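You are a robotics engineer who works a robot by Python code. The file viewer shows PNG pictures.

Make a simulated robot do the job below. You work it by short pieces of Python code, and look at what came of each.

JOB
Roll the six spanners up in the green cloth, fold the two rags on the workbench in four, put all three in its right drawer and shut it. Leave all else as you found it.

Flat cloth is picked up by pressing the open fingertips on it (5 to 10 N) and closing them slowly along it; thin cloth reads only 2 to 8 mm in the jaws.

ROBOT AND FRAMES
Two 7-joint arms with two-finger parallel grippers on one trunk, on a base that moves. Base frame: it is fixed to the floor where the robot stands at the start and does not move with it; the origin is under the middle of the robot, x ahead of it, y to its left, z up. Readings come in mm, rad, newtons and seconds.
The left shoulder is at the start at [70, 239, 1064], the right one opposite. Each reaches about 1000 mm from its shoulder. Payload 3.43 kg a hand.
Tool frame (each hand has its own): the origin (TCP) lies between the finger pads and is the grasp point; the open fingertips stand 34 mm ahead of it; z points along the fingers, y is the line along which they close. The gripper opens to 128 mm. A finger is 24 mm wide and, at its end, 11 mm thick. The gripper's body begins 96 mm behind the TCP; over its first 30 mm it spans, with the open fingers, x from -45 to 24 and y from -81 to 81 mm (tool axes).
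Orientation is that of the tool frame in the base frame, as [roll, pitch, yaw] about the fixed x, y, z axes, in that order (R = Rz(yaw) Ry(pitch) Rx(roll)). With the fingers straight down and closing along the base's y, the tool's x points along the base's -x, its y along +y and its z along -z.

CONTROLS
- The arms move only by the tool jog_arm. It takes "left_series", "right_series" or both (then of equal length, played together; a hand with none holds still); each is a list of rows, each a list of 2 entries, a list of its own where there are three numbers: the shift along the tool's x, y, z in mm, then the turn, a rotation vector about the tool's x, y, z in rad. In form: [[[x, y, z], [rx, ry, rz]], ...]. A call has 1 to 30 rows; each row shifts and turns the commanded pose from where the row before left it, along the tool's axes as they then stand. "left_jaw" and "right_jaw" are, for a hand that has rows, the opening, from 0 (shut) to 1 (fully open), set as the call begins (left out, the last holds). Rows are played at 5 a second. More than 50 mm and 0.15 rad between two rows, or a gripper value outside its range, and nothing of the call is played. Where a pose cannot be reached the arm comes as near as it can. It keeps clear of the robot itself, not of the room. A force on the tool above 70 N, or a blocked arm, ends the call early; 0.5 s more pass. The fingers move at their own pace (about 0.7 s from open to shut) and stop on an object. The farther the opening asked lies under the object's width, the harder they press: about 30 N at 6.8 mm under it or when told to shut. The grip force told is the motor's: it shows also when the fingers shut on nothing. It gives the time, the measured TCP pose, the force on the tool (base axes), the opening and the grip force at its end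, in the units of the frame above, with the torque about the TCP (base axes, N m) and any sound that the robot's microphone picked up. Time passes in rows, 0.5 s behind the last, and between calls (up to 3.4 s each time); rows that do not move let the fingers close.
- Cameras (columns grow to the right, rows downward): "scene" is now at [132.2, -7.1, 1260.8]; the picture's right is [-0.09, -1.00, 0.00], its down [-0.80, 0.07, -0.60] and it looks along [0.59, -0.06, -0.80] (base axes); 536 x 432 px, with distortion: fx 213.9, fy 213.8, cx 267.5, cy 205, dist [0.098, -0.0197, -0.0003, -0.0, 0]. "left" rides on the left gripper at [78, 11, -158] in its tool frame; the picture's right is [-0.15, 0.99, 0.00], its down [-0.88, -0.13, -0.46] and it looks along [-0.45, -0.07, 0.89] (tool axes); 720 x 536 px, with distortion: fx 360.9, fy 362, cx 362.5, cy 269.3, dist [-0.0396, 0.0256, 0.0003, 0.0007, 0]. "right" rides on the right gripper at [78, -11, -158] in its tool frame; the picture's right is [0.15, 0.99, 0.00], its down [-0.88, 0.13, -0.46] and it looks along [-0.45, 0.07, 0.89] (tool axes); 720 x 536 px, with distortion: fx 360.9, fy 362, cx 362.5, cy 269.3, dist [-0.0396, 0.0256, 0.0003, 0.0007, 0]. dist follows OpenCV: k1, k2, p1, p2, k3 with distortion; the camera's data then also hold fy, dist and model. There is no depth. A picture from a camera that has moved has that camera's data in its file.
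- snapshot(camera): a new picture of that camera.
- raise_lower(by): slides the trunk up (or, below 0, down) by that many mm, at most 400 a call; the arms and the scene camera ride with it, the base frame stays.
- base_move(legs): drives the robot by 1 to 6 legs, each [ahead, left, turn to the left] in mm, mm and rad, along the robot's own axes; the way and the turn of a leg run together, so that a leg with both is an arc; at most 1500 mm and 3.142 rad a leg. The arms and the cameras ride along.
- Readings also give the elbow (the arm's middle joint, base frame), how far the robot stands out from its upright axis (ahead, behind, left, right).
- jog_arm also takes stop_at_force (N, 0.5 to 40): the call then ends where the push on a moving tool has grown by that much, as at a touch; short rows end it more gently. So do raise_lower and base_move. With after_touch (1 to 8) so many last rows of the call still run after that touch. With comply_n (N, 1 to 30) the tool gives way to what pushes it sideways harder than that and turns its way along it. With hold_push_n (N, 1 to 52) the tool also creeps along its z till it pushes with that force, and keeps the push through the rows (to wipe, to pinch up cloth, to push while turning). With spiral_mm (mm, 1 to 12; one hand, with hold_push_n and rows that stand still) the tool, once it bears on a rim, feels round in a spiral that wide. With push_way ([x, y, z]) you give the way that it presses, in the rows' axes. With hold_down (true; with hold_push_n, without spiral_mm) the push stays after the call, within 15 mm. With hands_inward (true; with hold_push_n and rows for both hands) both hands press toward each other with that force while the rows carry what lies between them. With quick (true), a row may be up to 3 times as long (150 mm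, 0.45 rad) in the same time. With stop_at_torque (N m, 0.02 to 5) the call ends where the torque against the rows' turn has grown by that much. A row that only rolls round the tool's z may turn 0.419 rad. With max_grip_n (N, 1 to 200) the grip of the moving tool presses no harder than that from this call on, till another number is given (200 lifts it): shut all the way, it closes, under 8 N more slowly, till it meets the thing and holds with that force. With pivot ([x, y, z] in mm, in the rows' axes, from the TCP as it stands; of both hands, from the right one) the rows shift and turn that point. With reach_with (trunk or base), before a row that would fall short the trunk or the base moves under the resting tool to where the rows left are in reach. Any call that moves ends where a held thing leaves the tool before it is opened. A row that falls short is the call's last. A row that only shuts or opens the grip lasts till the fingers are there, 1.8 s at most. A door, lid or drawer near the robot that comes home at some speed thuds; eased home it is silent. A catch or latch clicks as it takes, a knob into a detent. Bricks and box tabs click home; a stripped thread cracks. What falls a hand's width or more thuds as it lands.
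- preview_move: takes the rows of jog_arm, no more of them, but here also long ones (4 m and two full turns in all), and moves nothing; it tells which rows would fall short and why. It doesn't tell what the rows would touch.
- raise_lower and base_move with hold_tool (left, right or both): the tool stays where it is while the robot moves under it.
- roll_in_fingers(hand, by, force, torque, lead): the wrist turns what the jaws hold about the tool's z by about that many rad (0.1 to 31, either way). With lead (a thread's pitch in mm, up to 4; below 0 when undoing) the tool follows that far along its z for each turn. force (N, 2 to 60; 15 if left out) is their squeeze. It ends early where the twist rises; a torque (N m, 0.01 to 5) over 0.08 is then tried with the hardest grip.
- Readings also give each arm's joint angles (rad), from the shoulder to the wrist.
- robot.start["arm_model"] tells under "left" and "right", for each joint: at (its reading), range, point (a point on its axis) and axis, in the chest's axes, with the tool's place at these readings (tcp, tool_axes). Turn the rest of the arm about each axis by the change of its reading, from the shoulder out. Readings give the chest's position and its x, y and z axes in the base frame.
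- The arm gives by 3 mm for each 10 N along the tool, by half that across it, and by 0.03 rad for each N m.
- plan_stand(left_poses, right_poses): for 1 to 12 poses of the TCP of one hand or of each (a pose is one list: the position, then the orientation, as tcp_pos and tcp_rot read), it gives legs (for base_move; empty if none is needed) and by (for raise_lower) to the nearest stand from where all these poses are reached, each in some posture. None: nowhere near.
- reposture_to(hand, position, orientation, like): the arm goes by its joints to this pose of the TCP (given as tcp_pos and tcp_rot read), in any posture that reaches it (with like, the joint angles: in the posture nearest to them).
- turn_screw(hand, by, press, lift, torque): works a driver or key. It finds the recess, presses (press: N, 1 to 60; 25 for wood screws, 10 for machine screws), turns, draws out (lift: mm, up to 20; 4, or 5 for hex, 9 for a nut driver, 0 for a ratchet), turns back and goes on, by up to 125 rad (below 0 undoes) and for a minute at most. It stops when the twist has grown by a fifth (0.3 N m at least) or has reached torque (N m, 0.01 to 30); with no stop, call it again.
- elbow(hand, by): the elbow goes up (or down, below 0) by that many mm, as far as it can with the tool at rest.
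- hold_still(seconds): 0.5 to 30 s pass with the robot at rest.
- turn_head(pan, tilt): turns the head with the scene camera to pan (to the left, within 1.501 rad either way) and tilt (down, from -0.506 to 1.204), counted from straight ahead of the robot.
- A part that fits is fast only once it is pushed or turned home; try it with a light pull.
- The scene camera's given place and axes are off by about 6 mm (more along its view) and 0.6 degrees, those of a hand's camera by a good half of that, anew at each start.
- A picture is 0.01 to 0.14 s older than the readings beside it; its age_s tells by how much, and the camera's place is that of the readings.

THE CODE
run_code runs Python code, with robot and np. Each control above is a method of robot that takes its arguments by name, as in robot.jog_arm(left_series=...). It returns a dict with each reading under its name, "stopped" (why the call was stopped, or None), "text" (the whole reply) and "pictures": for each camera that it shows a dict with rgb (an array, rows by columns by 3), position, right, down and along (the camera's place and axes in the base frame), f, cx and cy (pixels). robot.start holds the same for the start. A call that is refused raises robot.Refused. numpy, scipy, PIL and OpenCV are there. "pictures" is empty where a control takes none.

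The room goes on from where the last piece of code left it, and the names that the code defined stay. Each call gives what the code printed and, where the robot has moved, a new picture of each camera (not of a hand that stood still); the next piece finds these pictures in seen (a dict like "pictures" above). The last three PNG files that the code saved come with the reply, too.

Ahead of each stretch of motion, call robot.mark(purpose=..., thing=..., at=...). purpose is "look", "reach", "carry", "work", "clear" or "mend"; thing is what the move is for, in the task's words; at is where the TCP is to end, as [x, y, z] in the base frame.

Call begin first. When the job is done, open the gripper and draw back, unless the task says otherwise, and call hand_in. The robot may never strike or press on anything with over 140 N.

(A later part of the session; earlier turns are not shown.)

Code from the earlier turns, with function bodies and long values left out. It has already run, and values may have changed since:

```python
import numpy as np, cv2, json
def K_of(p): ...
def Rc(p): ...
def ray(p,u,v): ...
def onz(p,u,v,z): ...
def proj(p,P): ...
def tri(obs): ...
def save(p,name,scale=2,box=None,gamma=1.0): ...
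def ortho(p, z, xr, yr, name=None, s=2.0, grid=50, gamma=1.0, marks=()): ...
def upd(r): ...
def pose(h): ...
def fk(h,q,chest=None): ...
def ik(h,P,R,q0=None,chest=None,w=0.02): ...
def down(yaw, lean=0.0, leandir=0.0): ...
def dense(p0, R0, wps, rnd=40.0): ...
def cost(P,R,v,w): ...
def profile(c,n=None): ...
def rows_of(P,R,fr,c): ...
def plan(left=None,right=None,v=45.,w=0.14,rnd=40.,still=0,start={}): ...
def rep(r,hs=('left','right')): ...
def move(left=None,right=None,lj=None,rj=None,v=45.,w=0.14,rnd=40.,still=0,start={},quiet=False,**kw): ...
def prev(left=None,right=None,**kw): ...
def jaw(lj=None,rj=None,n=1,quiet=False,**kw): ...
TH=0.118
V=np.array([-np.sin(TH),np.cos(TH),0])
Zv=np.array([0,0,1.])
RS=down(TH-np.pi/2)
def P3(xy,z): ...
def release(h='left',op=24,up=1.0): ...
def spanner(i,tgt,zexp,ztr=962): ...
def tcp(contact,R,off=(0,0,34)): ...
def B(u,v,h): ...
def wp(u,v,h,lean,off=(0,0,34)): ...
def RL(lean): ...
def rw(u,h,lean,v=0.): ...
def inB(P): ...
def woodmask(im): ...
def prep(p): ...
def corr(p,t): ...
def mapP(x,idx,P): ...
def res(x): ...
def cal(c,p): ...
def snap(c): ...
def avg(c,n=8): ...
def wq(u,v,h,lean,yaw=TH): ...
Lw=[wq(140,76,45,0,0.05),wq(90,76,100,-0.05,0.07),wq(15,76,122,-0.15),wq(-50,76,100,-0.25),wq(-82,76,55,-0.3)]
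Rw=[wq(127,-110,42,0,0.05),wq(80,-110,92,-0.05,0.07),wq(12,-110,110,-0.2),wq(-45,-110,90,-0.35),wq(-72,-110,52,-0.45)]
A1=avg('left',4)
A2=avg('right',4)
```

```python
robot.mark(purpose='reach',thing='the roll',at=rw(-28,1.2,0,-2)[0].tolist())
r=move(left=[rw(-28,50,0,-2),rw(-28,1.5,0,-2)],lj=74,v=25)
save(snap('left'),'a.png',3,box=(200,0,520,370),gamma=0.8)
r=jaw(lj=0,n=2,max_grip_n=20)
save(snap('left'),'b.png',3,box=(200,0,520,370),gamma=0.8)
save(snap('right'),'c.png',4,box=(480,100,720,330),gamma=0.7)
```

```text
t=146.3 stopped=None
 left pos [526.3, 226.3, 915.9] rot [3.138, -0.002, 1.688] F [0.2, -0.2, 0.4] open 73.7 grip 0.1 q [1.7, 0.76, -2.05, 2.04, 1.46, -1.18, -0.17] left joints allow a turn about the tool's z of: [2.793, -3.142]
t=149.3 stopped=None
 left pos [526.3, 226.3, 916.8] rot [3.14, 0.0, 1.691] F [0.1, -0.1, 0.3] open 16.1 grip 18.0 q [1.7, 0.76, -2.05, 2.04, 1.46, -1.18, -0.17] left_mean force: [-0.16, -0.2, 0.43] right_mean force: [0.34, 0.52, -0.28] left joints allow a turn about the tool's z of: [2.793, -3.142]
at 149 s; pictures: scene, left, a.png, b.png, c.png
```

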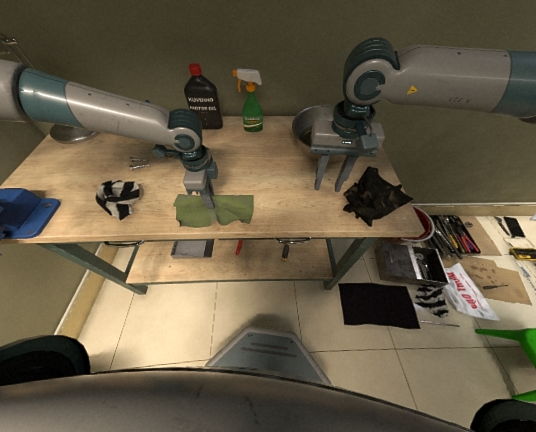

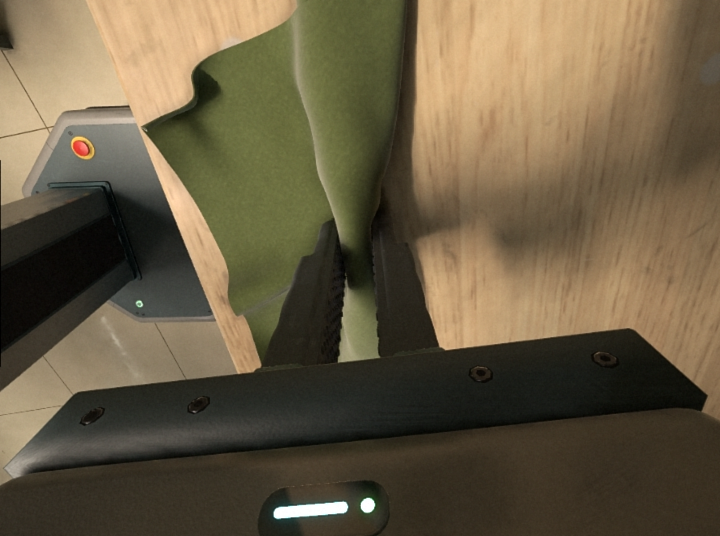

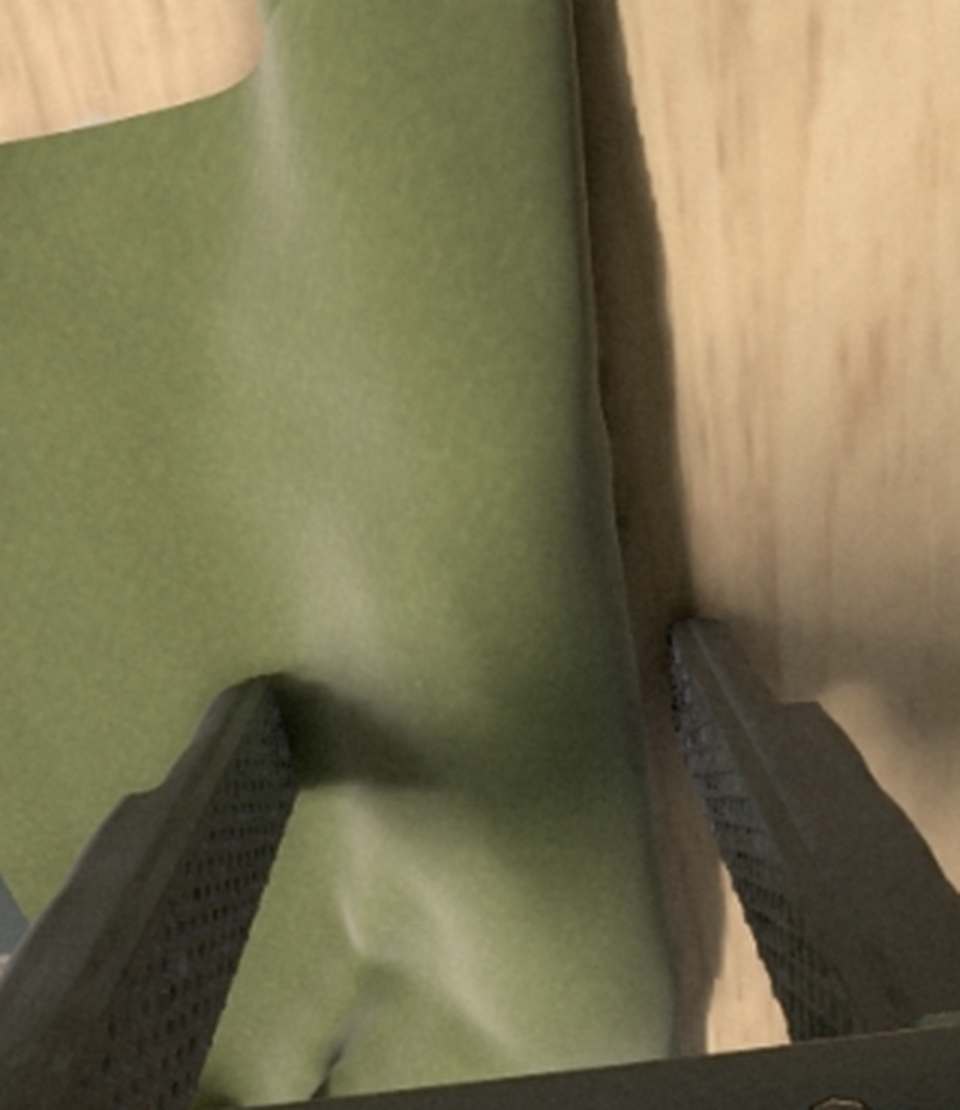

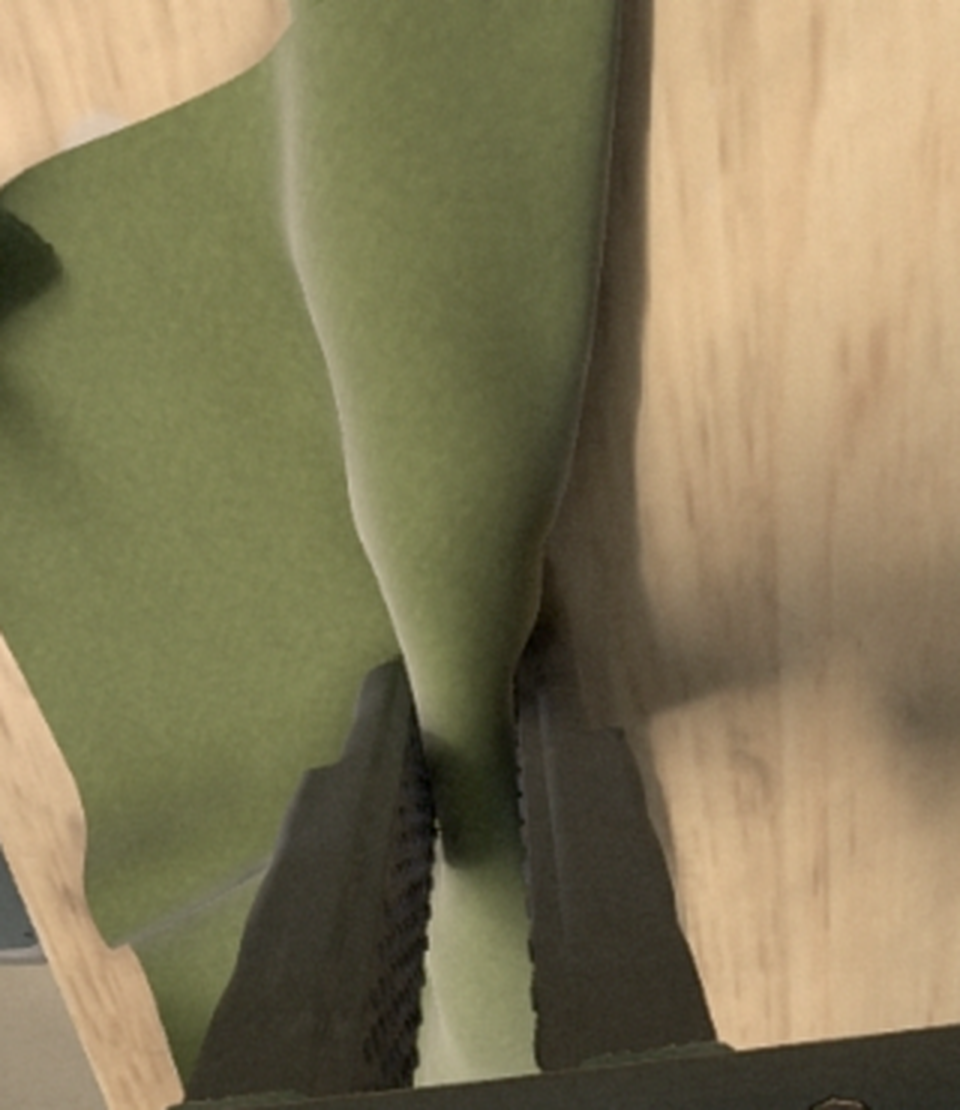

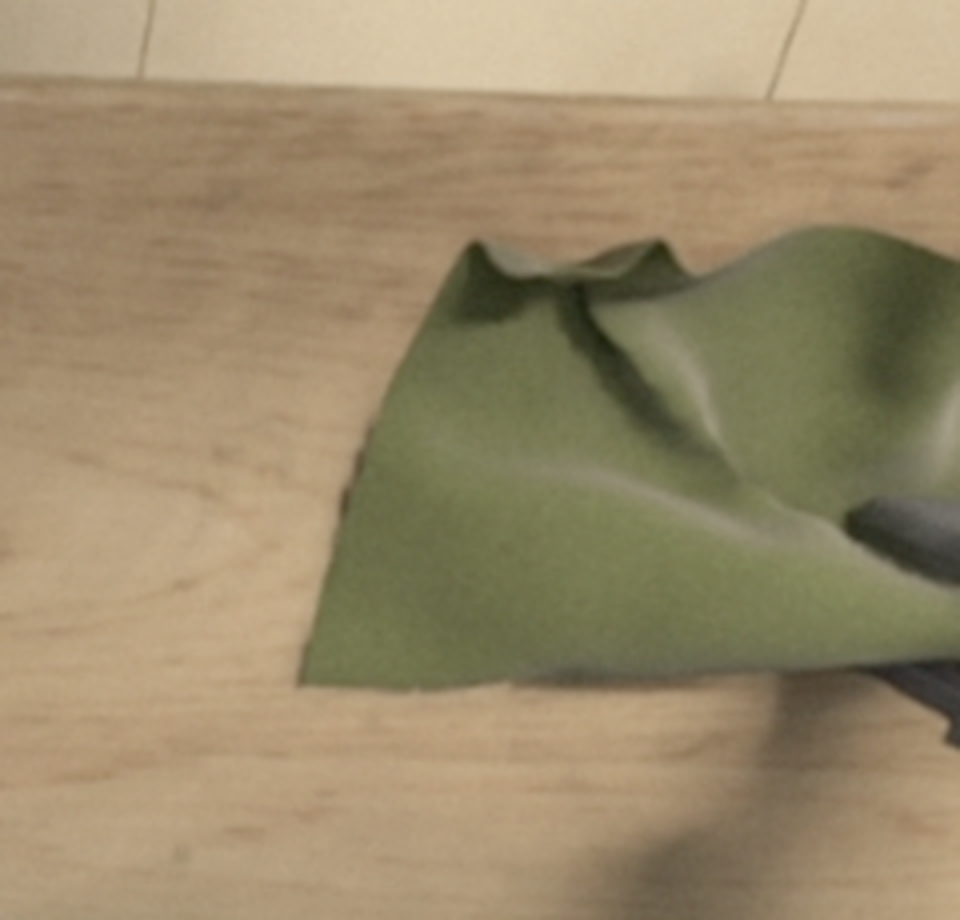

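```python
robot.mark(purpose='work',thing='roll the tail of the green cloth under the spanners',at=rw(15,90,0.3,-2)[0].tolist())
r=move(left=[rw(-22,45,0.05,-2),rw(15,90,0.3,-2)],v=20,w=0.1,rnd=25,still=2)
save(avg('right',4),'c.png',4,box=(480,100,720,330),gamma=0.7)
save(avg('scene'),'b.png',8,box=(160,130,280,230))
```

```text
t=151.2 stopped=None
 left pos [578.7, 232.2, 1002.9] rot [-2.845, 0.003, 1.691] F [-0.9, -0.9, -2.8] open 15.4 grip 15.5 q [1.76, 0.67, -1.94, 1.65, 1.96, -1.46, -0.57] left_mean force: [-0.29, -0.44, -2.47] right_mean force: [0.22, 0.28, -0.22] left joints allow a turn about the tool's z of: [2.443, -3.84]
at 152 s; pictures: scene, left, c.png, b.png
```

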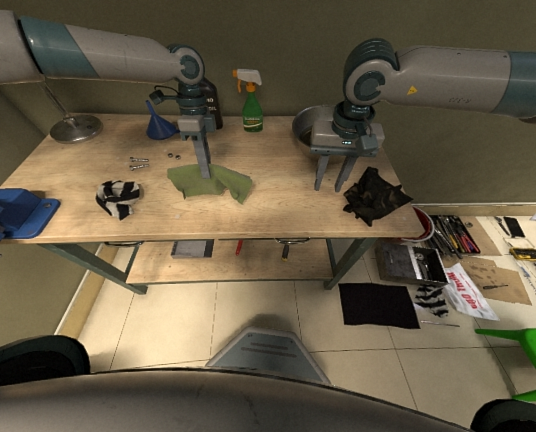

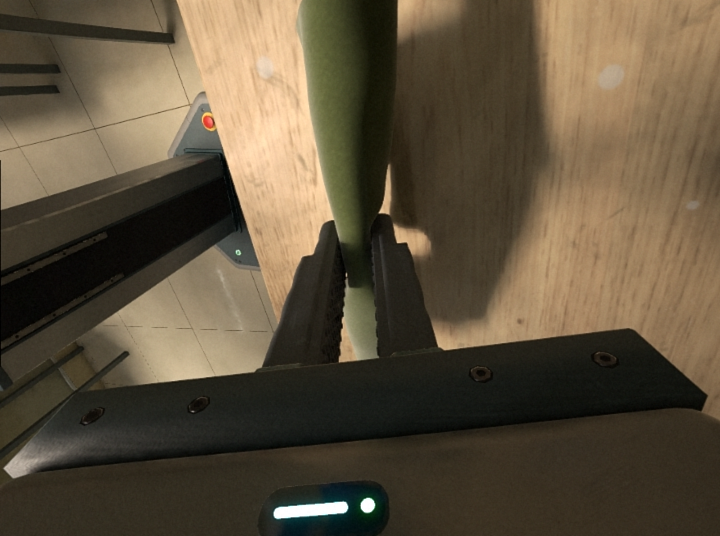

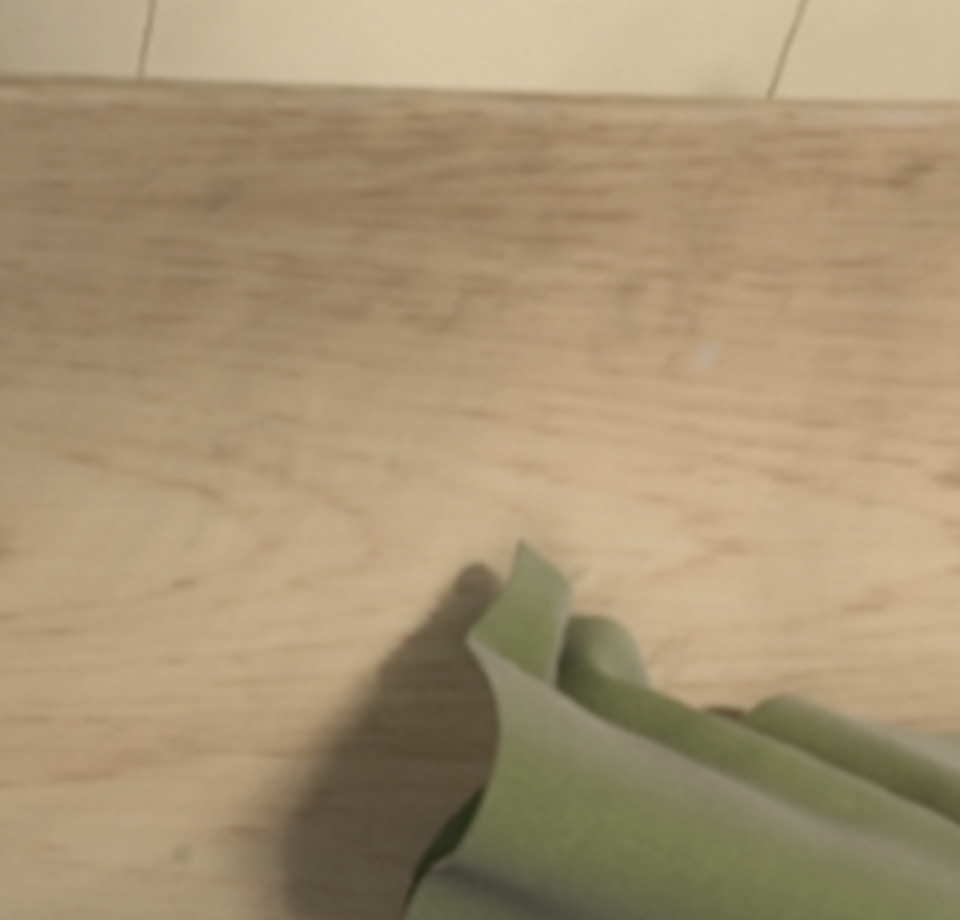

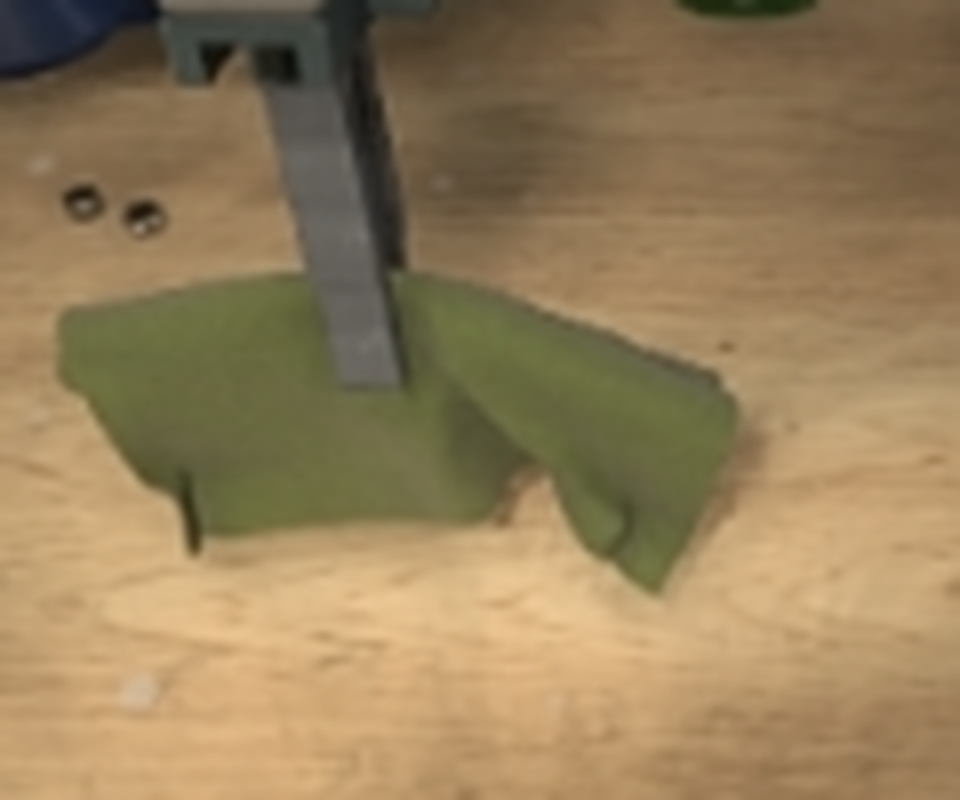

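```python
robot.mark(purpose='work',thing='roll the tail of the green cloth under the spanners',at=rw(-68,12,0.45,-2)[0].tolist())
r=move(left=[rw(15,66,0.35,-2),rw(-20,36,0.45,-2),rw(-50,20,0.45,-2),rw(-68,13,0.45,-2)],v=14,w=0.1,rnd=15)
A2=avg('right',4)
save(A2,'c.png',4,box=(480,100,720,330),gamma=0.7)
save(avg('scene'),'b.png',8,box=(160,150,280,250))
```

```text
t=154.2 stopped=None
 left pos [501.5, 223.1, 924.9] rot [-2.688, -0.005, 1.691] F [-0.8, -0.5, -1.7] open 15.4 grip 15.7 q [1.64, 0.69, -2.0, 1.76, 1.97, -1.38, -0.51] left joints allow a turn about the tool's z of: [2.443, -3.665]
at 154 s; pictures: scene, left, c.png, b.png
```

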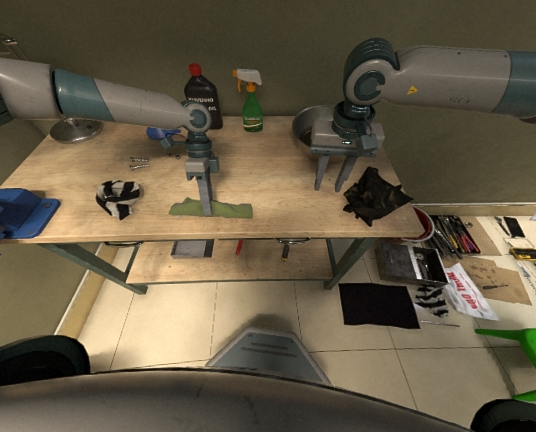

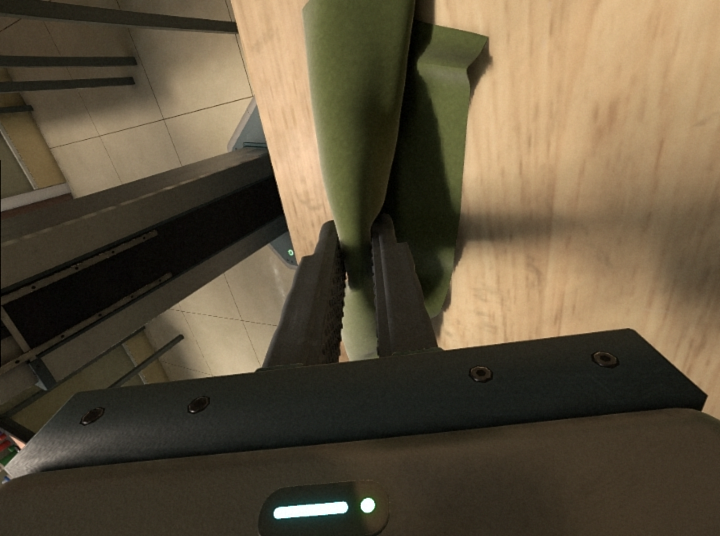

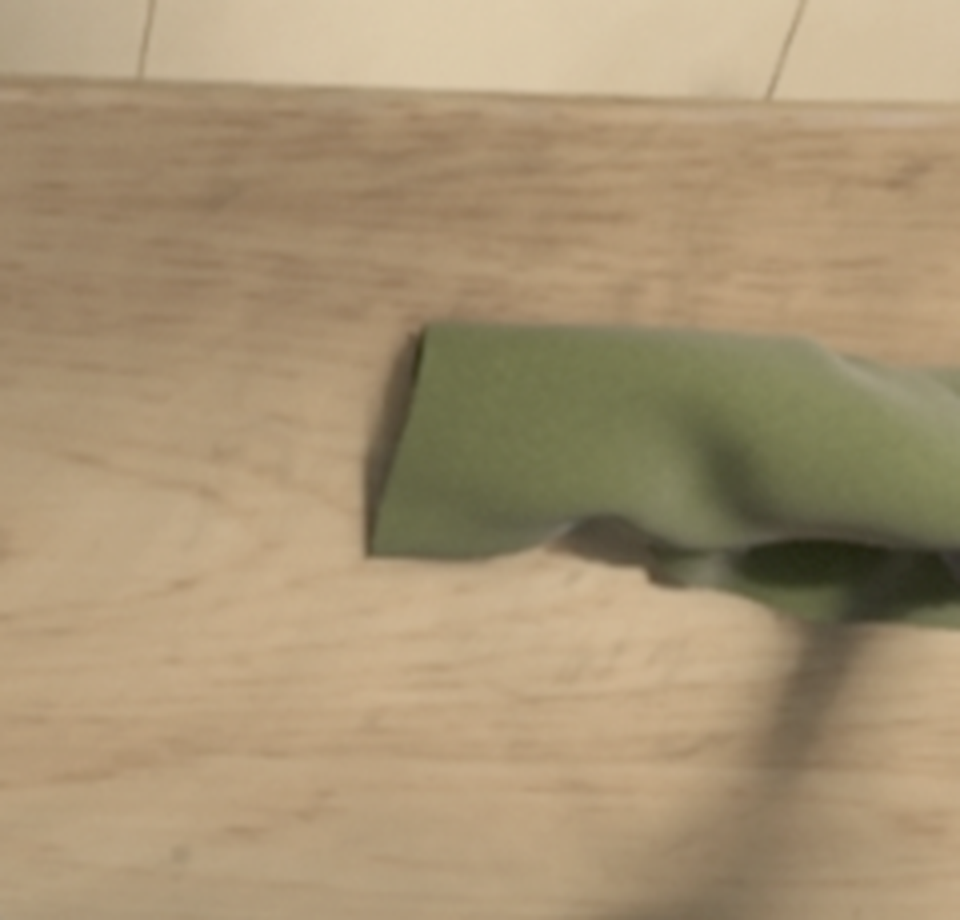

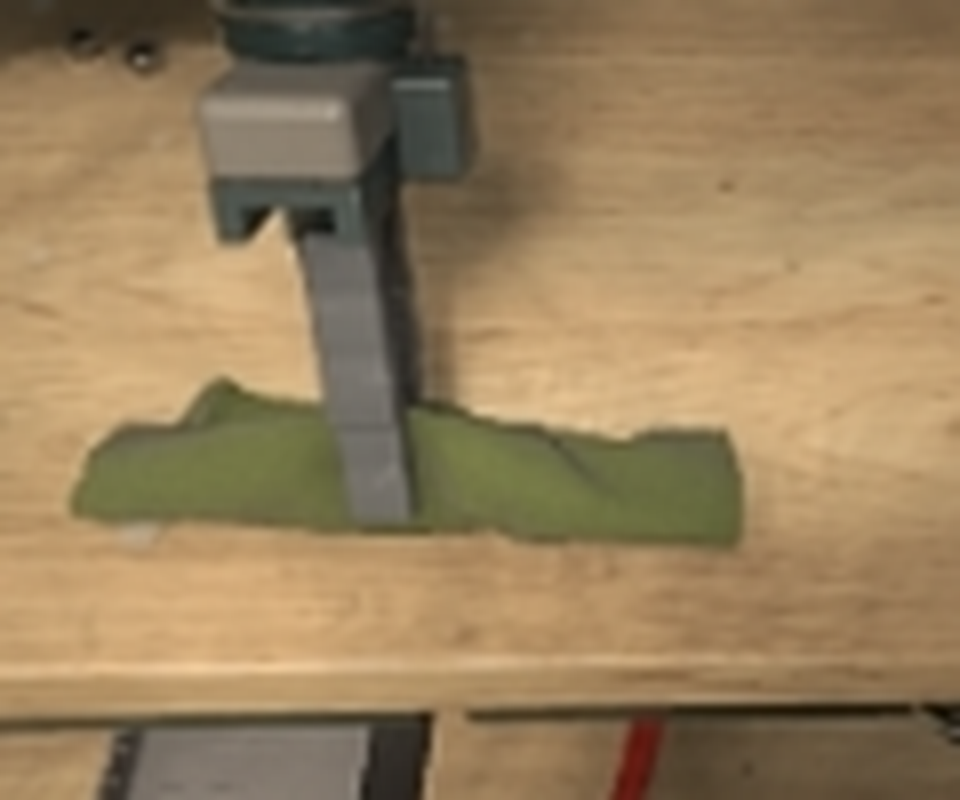

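```python
robot.mark(purpose='work',thing='roll the green cloth forward onto its tail',at=rw(-66,16,0.7,-2)[0].tolist())
r=move(left=[rw(-66,16,0.7,-2)],v=14,w=0.1,quiet=True)
r=move(left=[rw(-66,18,0.7,-2)],lj=23,v=14,still=1)
save(snap('left'),'a.png',3,box=(200,0,520,370),gamma=0.8)
robot.mark(purpose='clear',thing='the roll',at=rw(-35,70,0.3,-2)[0].tolist())
r=move(left=[rw(-52,30,0.7,-2),rw(-35,46,0.6,-2),rw(-35,80,0.0,-2)],v=14,w=0.12,rnd=10)
A1=avg('left',4);A2=avg('right',4)
ortho(A1,890,(420,620),(60,380),'b.png',s=4,grid=20,gamma=0.8)
save(A2,'c.png',4,box=(480,100,720,330),gamma=0.7)
```

```text
t=157.1 stopped=None
 left pos [510.8, 224.2, 924.8] rot [-2.442, 0.007, 1.688] F [-0.6, -1.7, 0.0] open 22.7 grip 0.5 q [1.56, 0.61, -1.99, 1.5, 2.16, -1.56, -0.7] left joints allow a turn about the tool's z of: [2.443, -4.014]
t=159.5 stopped=None
 left pos [519.2, 224.5, 995.1] rot [-3.142, -0.002, 1.689] F [-0.3, 0.0, -0.1] open 22.7 grip 0.0 q [1.83, 0.78, -2.0, 2.1, 1.61, -1.27, -0.18] left joints allow a turn about the tool's z of: [2.793, -3.142]
at 159 s; pictures: scene, left, a.png, b.png, c.png
```

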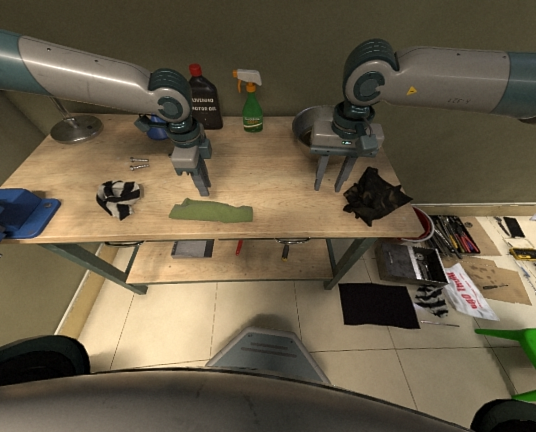

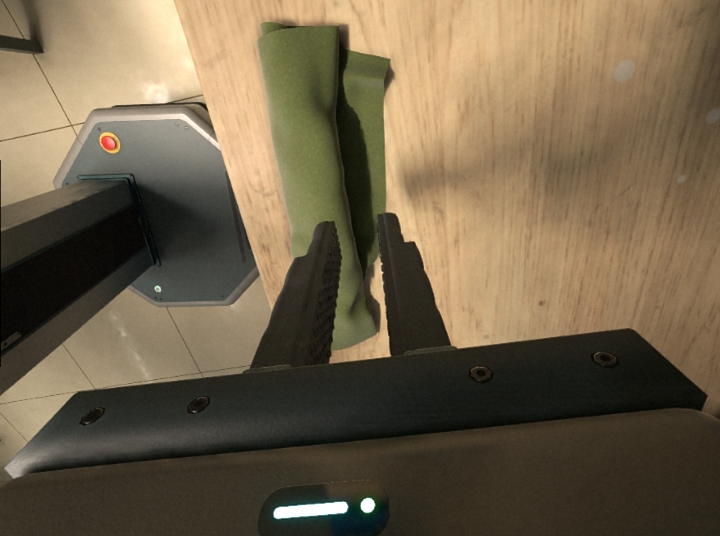

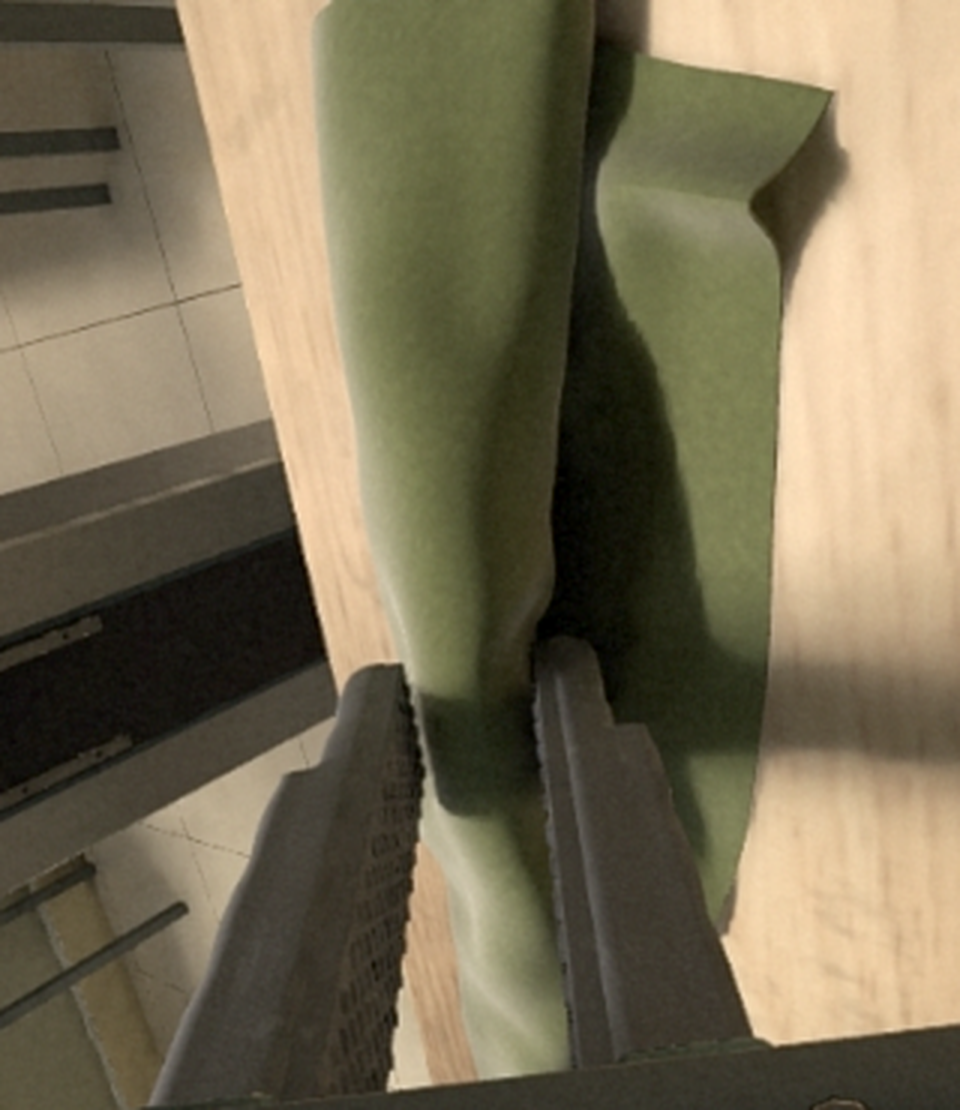

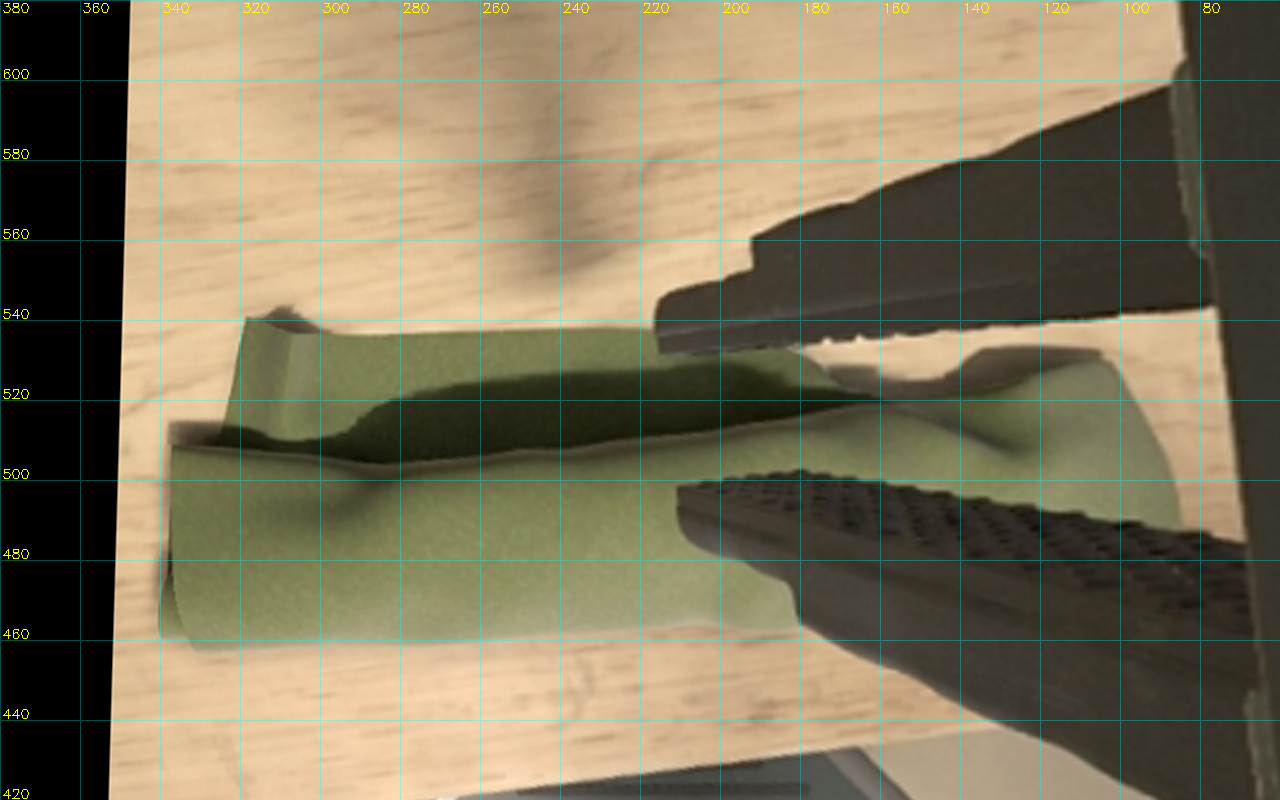

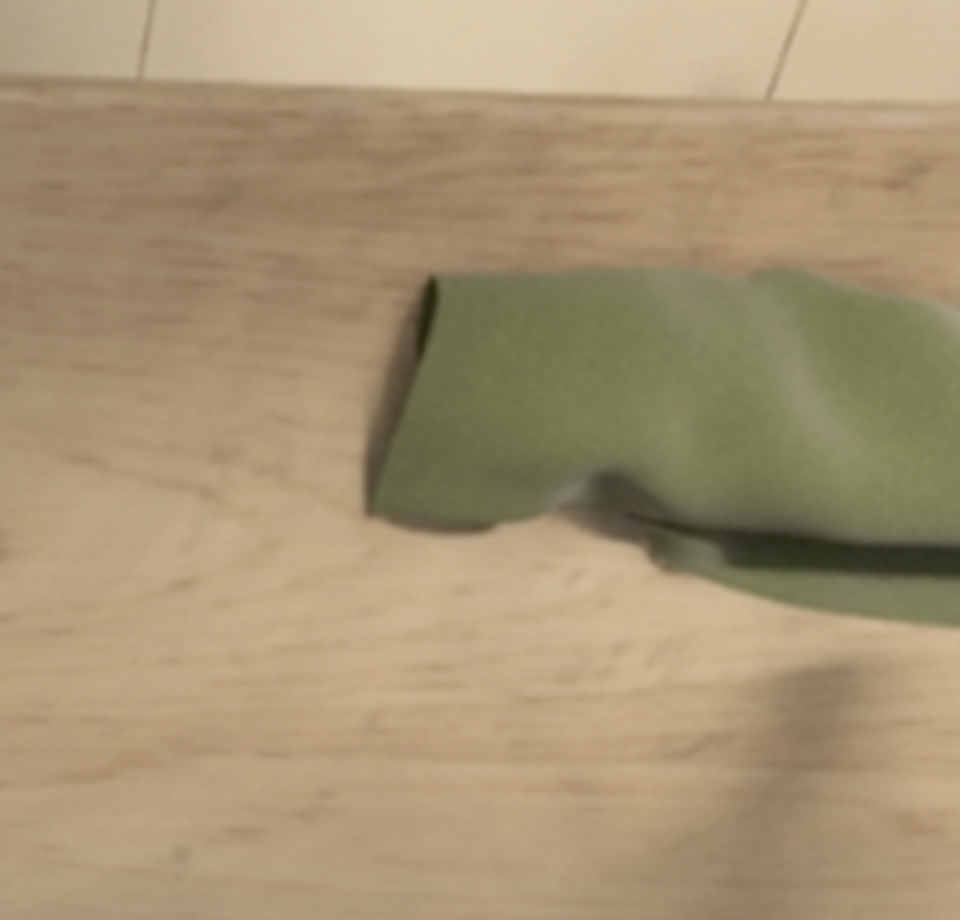

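```python
robot.mark(purpose='reach',thing='the roll',at=rw(-69,1.5,0,-7)[0].tolist())
r=move(left=[rw(-66,55,0,-6),rw(-69,40,0,-7),rw(-69,1.5,0,-7)],right=[([540,-340,1090],down(0.))],lj=62,v=35,rnd=15)
r=jaw(lj=0,n=2,max_grip_n=25)
save(snap('left'),'b.png',3,box=(200,0,520,370),gamma=0.8)
RD1=avg('right',10);save(RD1,'c.png',2,gamma=0.55)
```

```text
t=162.5 stopped=None
 left pos [486.1, 215.4, 916.8] rot [-3.14, -0.002, 1.689] F [0.0, -0.5, 0.4] open 61.6 grip 0.0 q [1.7, 0.76, -2.08, 2.16, 1.41, -1.17, -0.05]
 right pos [540.7, -340.0, 1089.2] rot [3.14, 0.002, -3.136] F [0.0, 0.1, -0.2] open 39.6 grip 0.0 q [1.67, 1.04, -1.52, 1.98, -1.47, 1.68, -2.2] left joints allow a turn about the tool's z of: [2.967, -3.142] right joints allow a turn about the tool's z of: [5.236, -0.698]
t=164.7 stopped=None
 left pos [486.1, 215.2, 917.4] rot [3.14, -0.004, 1.689] F [0.0, 0.5, 1.5] open 14.5 grip 22.0 q [1.7, 0.76, -2.08, 2.16, 1.41, -1.18, -0.04] left_mean force: [0.19, -0.01, 0.77] right_mean force: [0.24, 0.17, -0.32] left joints allow a turn about the tool's z of: [2.967, -3.142]
at 165 s; pictures: scene, right, left, b.png, c.png
```

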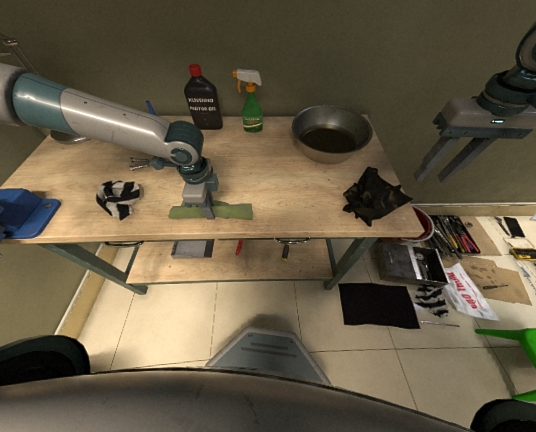

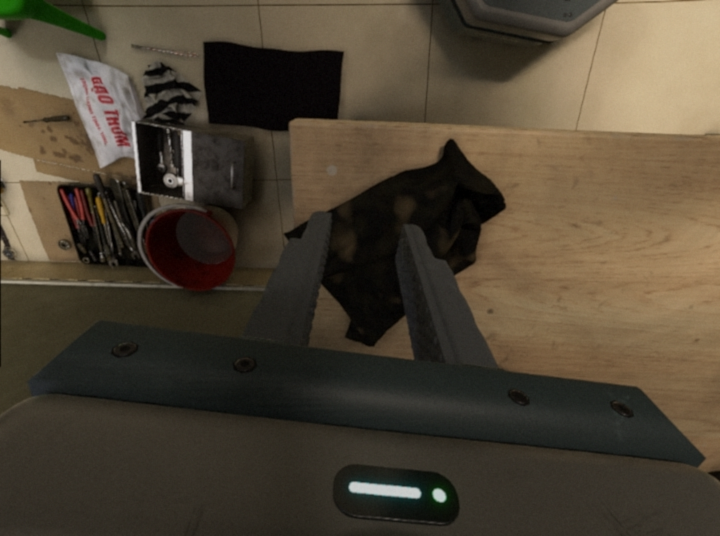

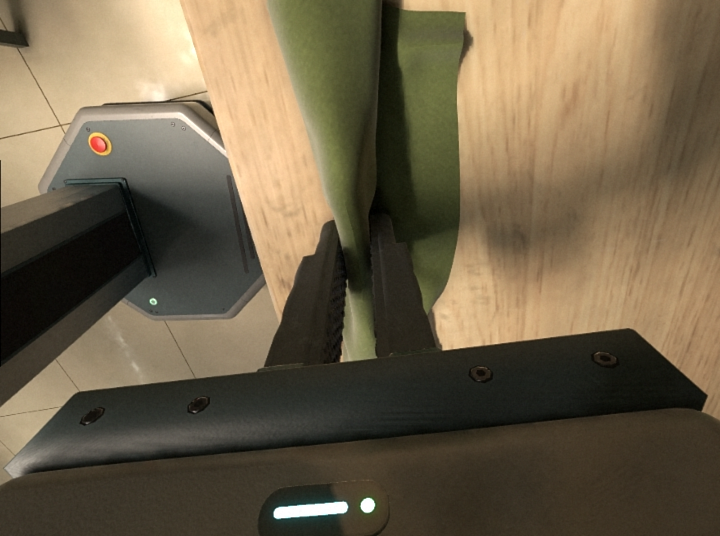

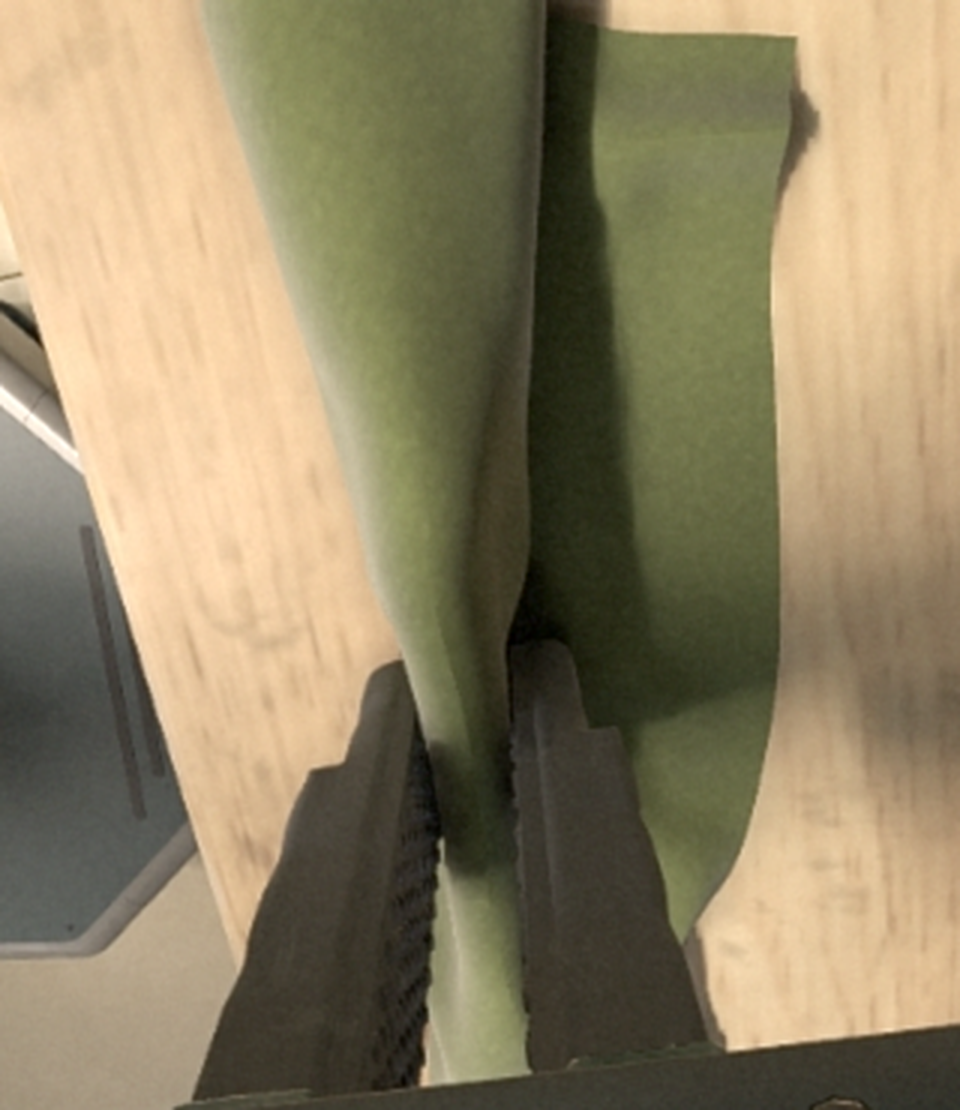

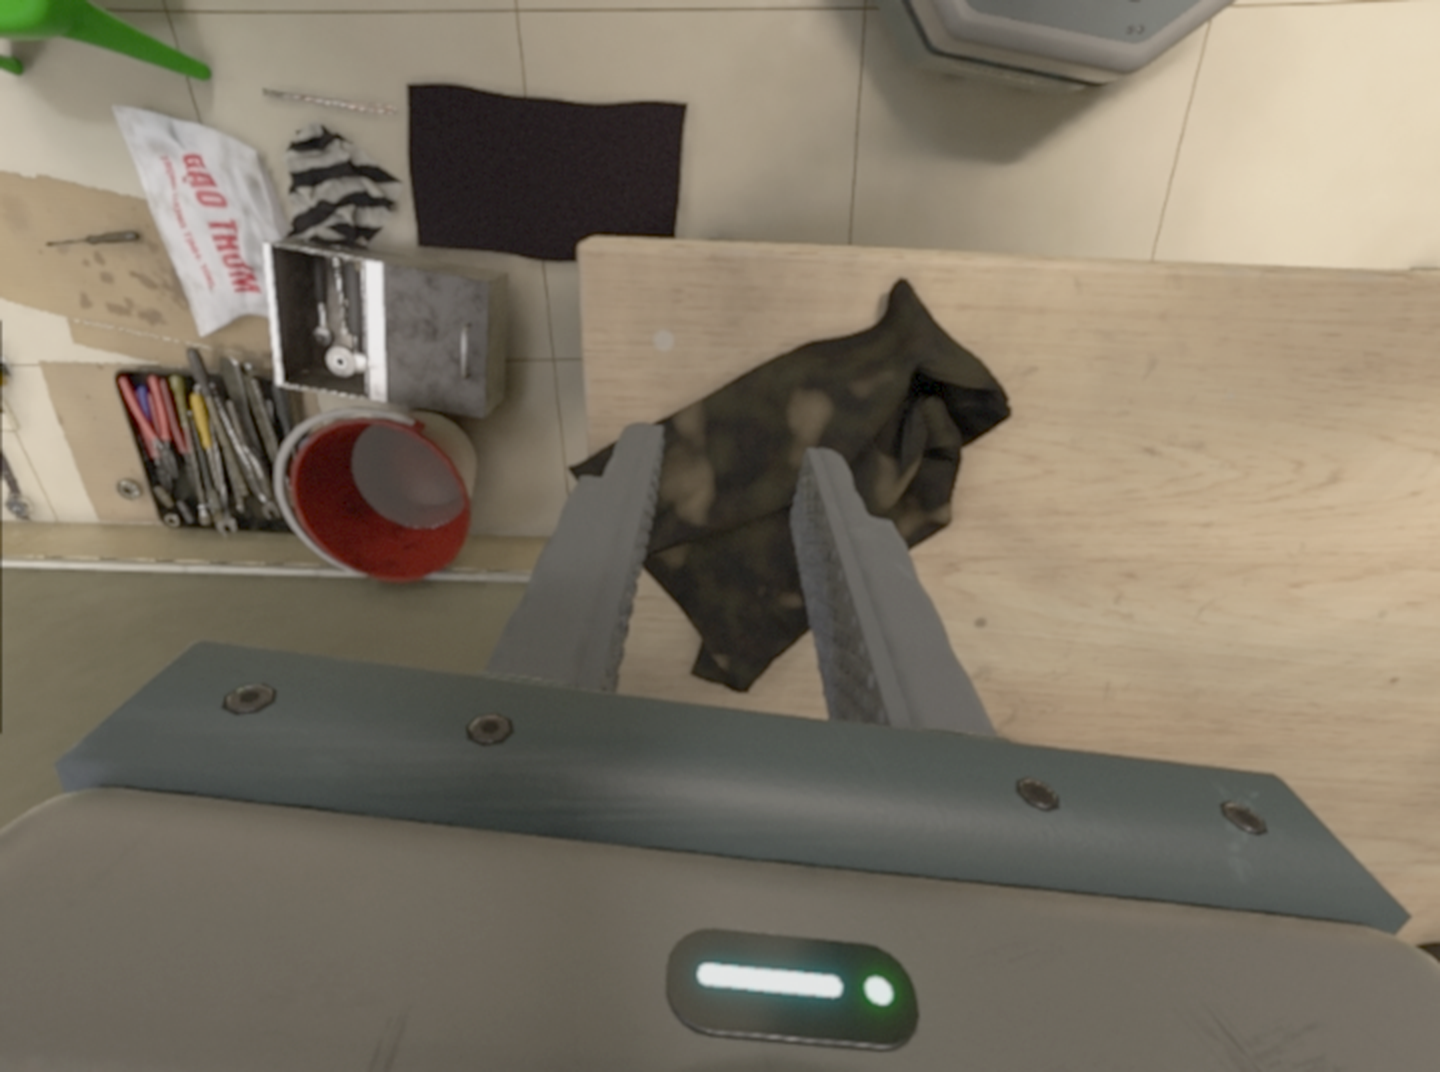

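```python
def pw(x,y,h,lean): 
    R=down(TH,lean,TH+np.pi/2);return (tcp([x,y,881+h],R),R)
robot.mark(purpose='carry',thing='the roll, aside to the right',at=pw(597,-128,19,0.95)[0].tolist())
W=[rw(-66,50,0,-7),(tcp([530,150,960],down(TH-1.1)),down(TH-1.1)),pw(588,-35,72,0.2),pw(593,-85,36,0.6),pw(597,-128,19,0.95)]
prev(left=W)
r=move(left=W,v=30,w=0.11,rnd=25)
save(avg('right',4),'c.png',2,gamma=0.6)
```

```text
every row is in reach
t=170.9 stopped=None
 left pos [592.3, -99.6, 919.8] rot [-2.187, -0.003, -3.026] F [0.7, 0.6, -2.2] open 11.9 grip 24.8 q [1.3, 0.45, -1.74, 1.71, 1.59, -0.39, 1.2] left joints allow a turn about the tool's z of: [4.189, -2.793]
at 171 s; pictures: scene, left, c.png
```

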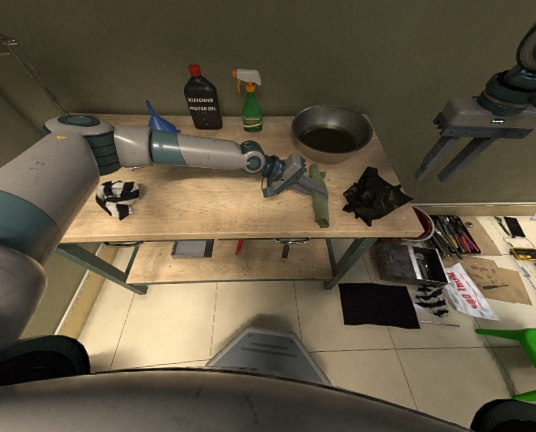

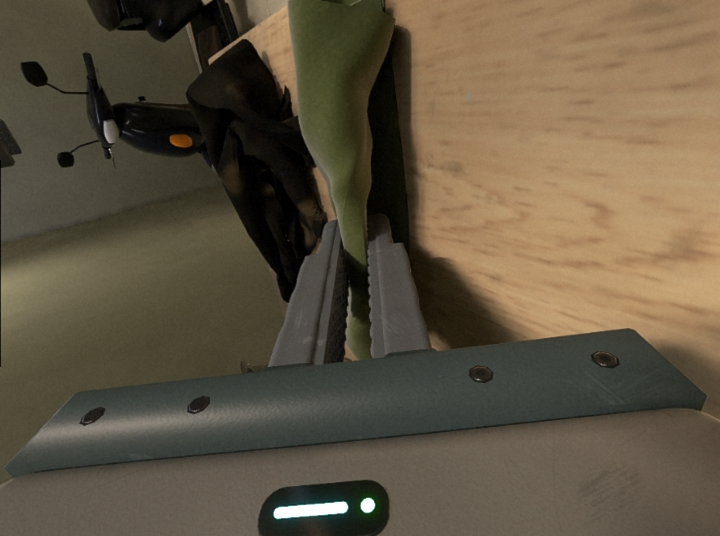

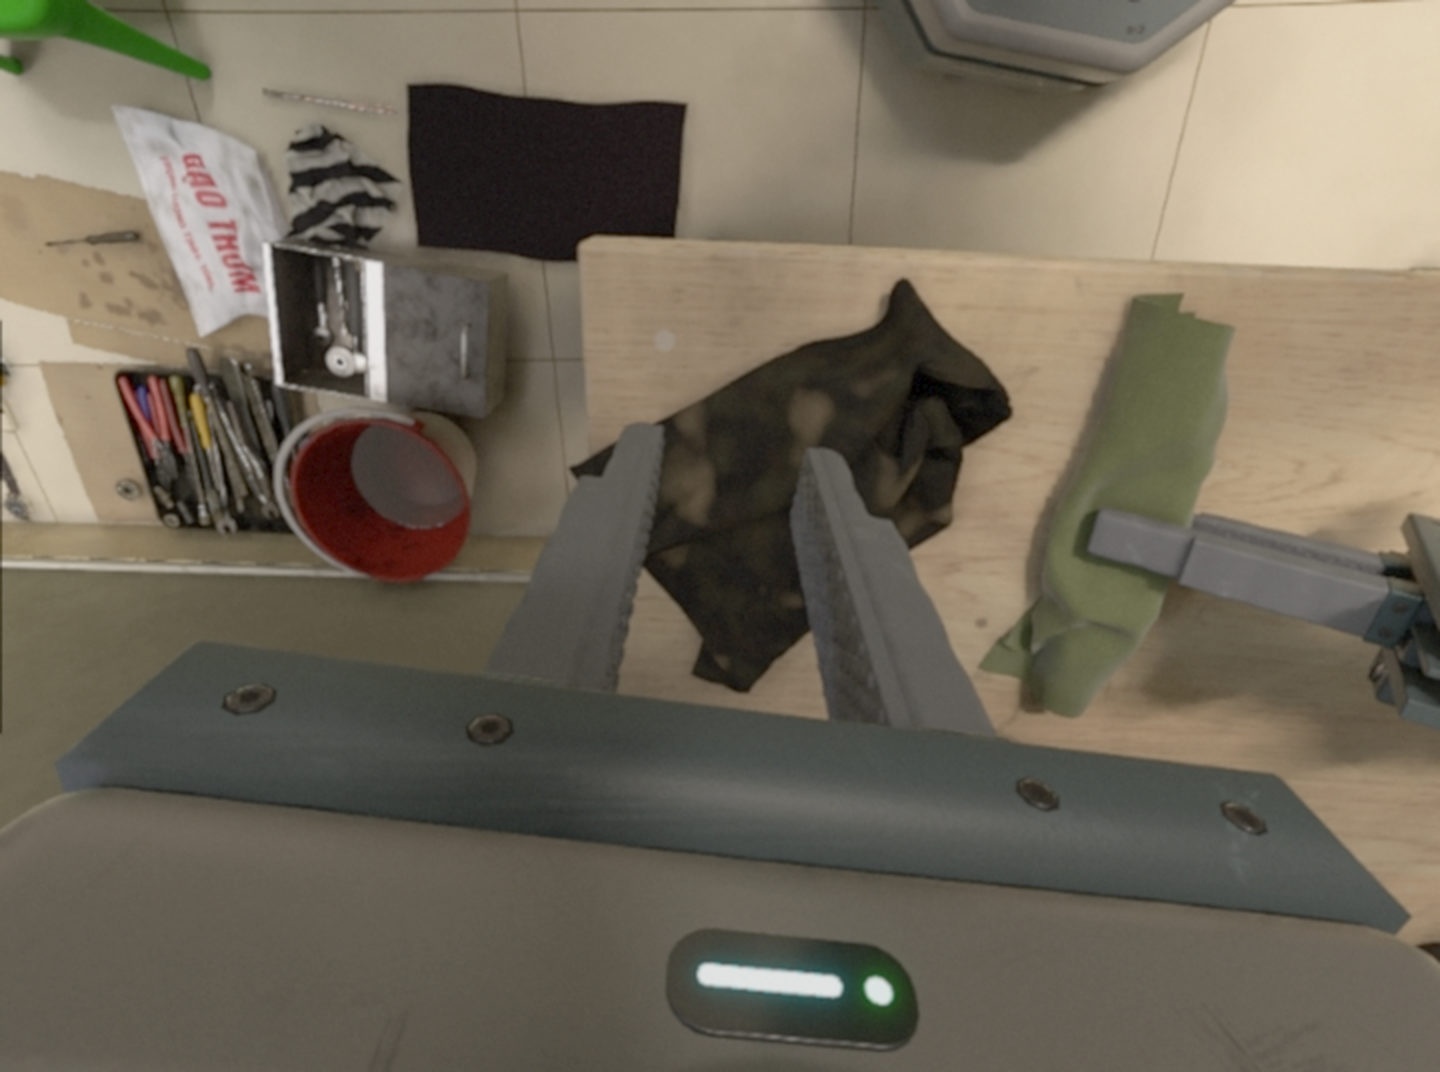

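```python
robot.mark(purpose='clear',thing='the roll',at=[590,-40,1010])
p,R=pose('left')
r=move(left=[(p+[0,0,2.0],R)],lj=20,v=14,quiet=True)
p,R=pose('left');d=V*np.cos(0.4)+Zv*np.sin(0.4)
r=move(left=[(p+d*55,R),(p+d*70+[0,0,60],down(TH,0.45,TH+np.pi/2))],v=45,rnd=15)
A2=avg('right',6);ortho(A2,890,(440,780),(-240,-20),'a.png',s=3,grid=20,gamma=0.7)
A1=avg('left',6);ortho(A1,890,(440,780),(-240,-20),'b.png',s=3,grid=20,gamma=0.8)
```

```text
t=174.1 stopped=None
 left pos [585.0, -36.1, 1009.3] rot [-2.688, 0.002, -3.021] F [0.0, -0.2, 0.2] open 19.8 grip 0.0 q [1.68, 0.42, -1.82, 1.82, 1.65, -0.89, 1.48] left joints allow a turn about the tool's z of: [4.363, -1.571]
at 174 s; pictures: scene, left, a.png, b.png
```

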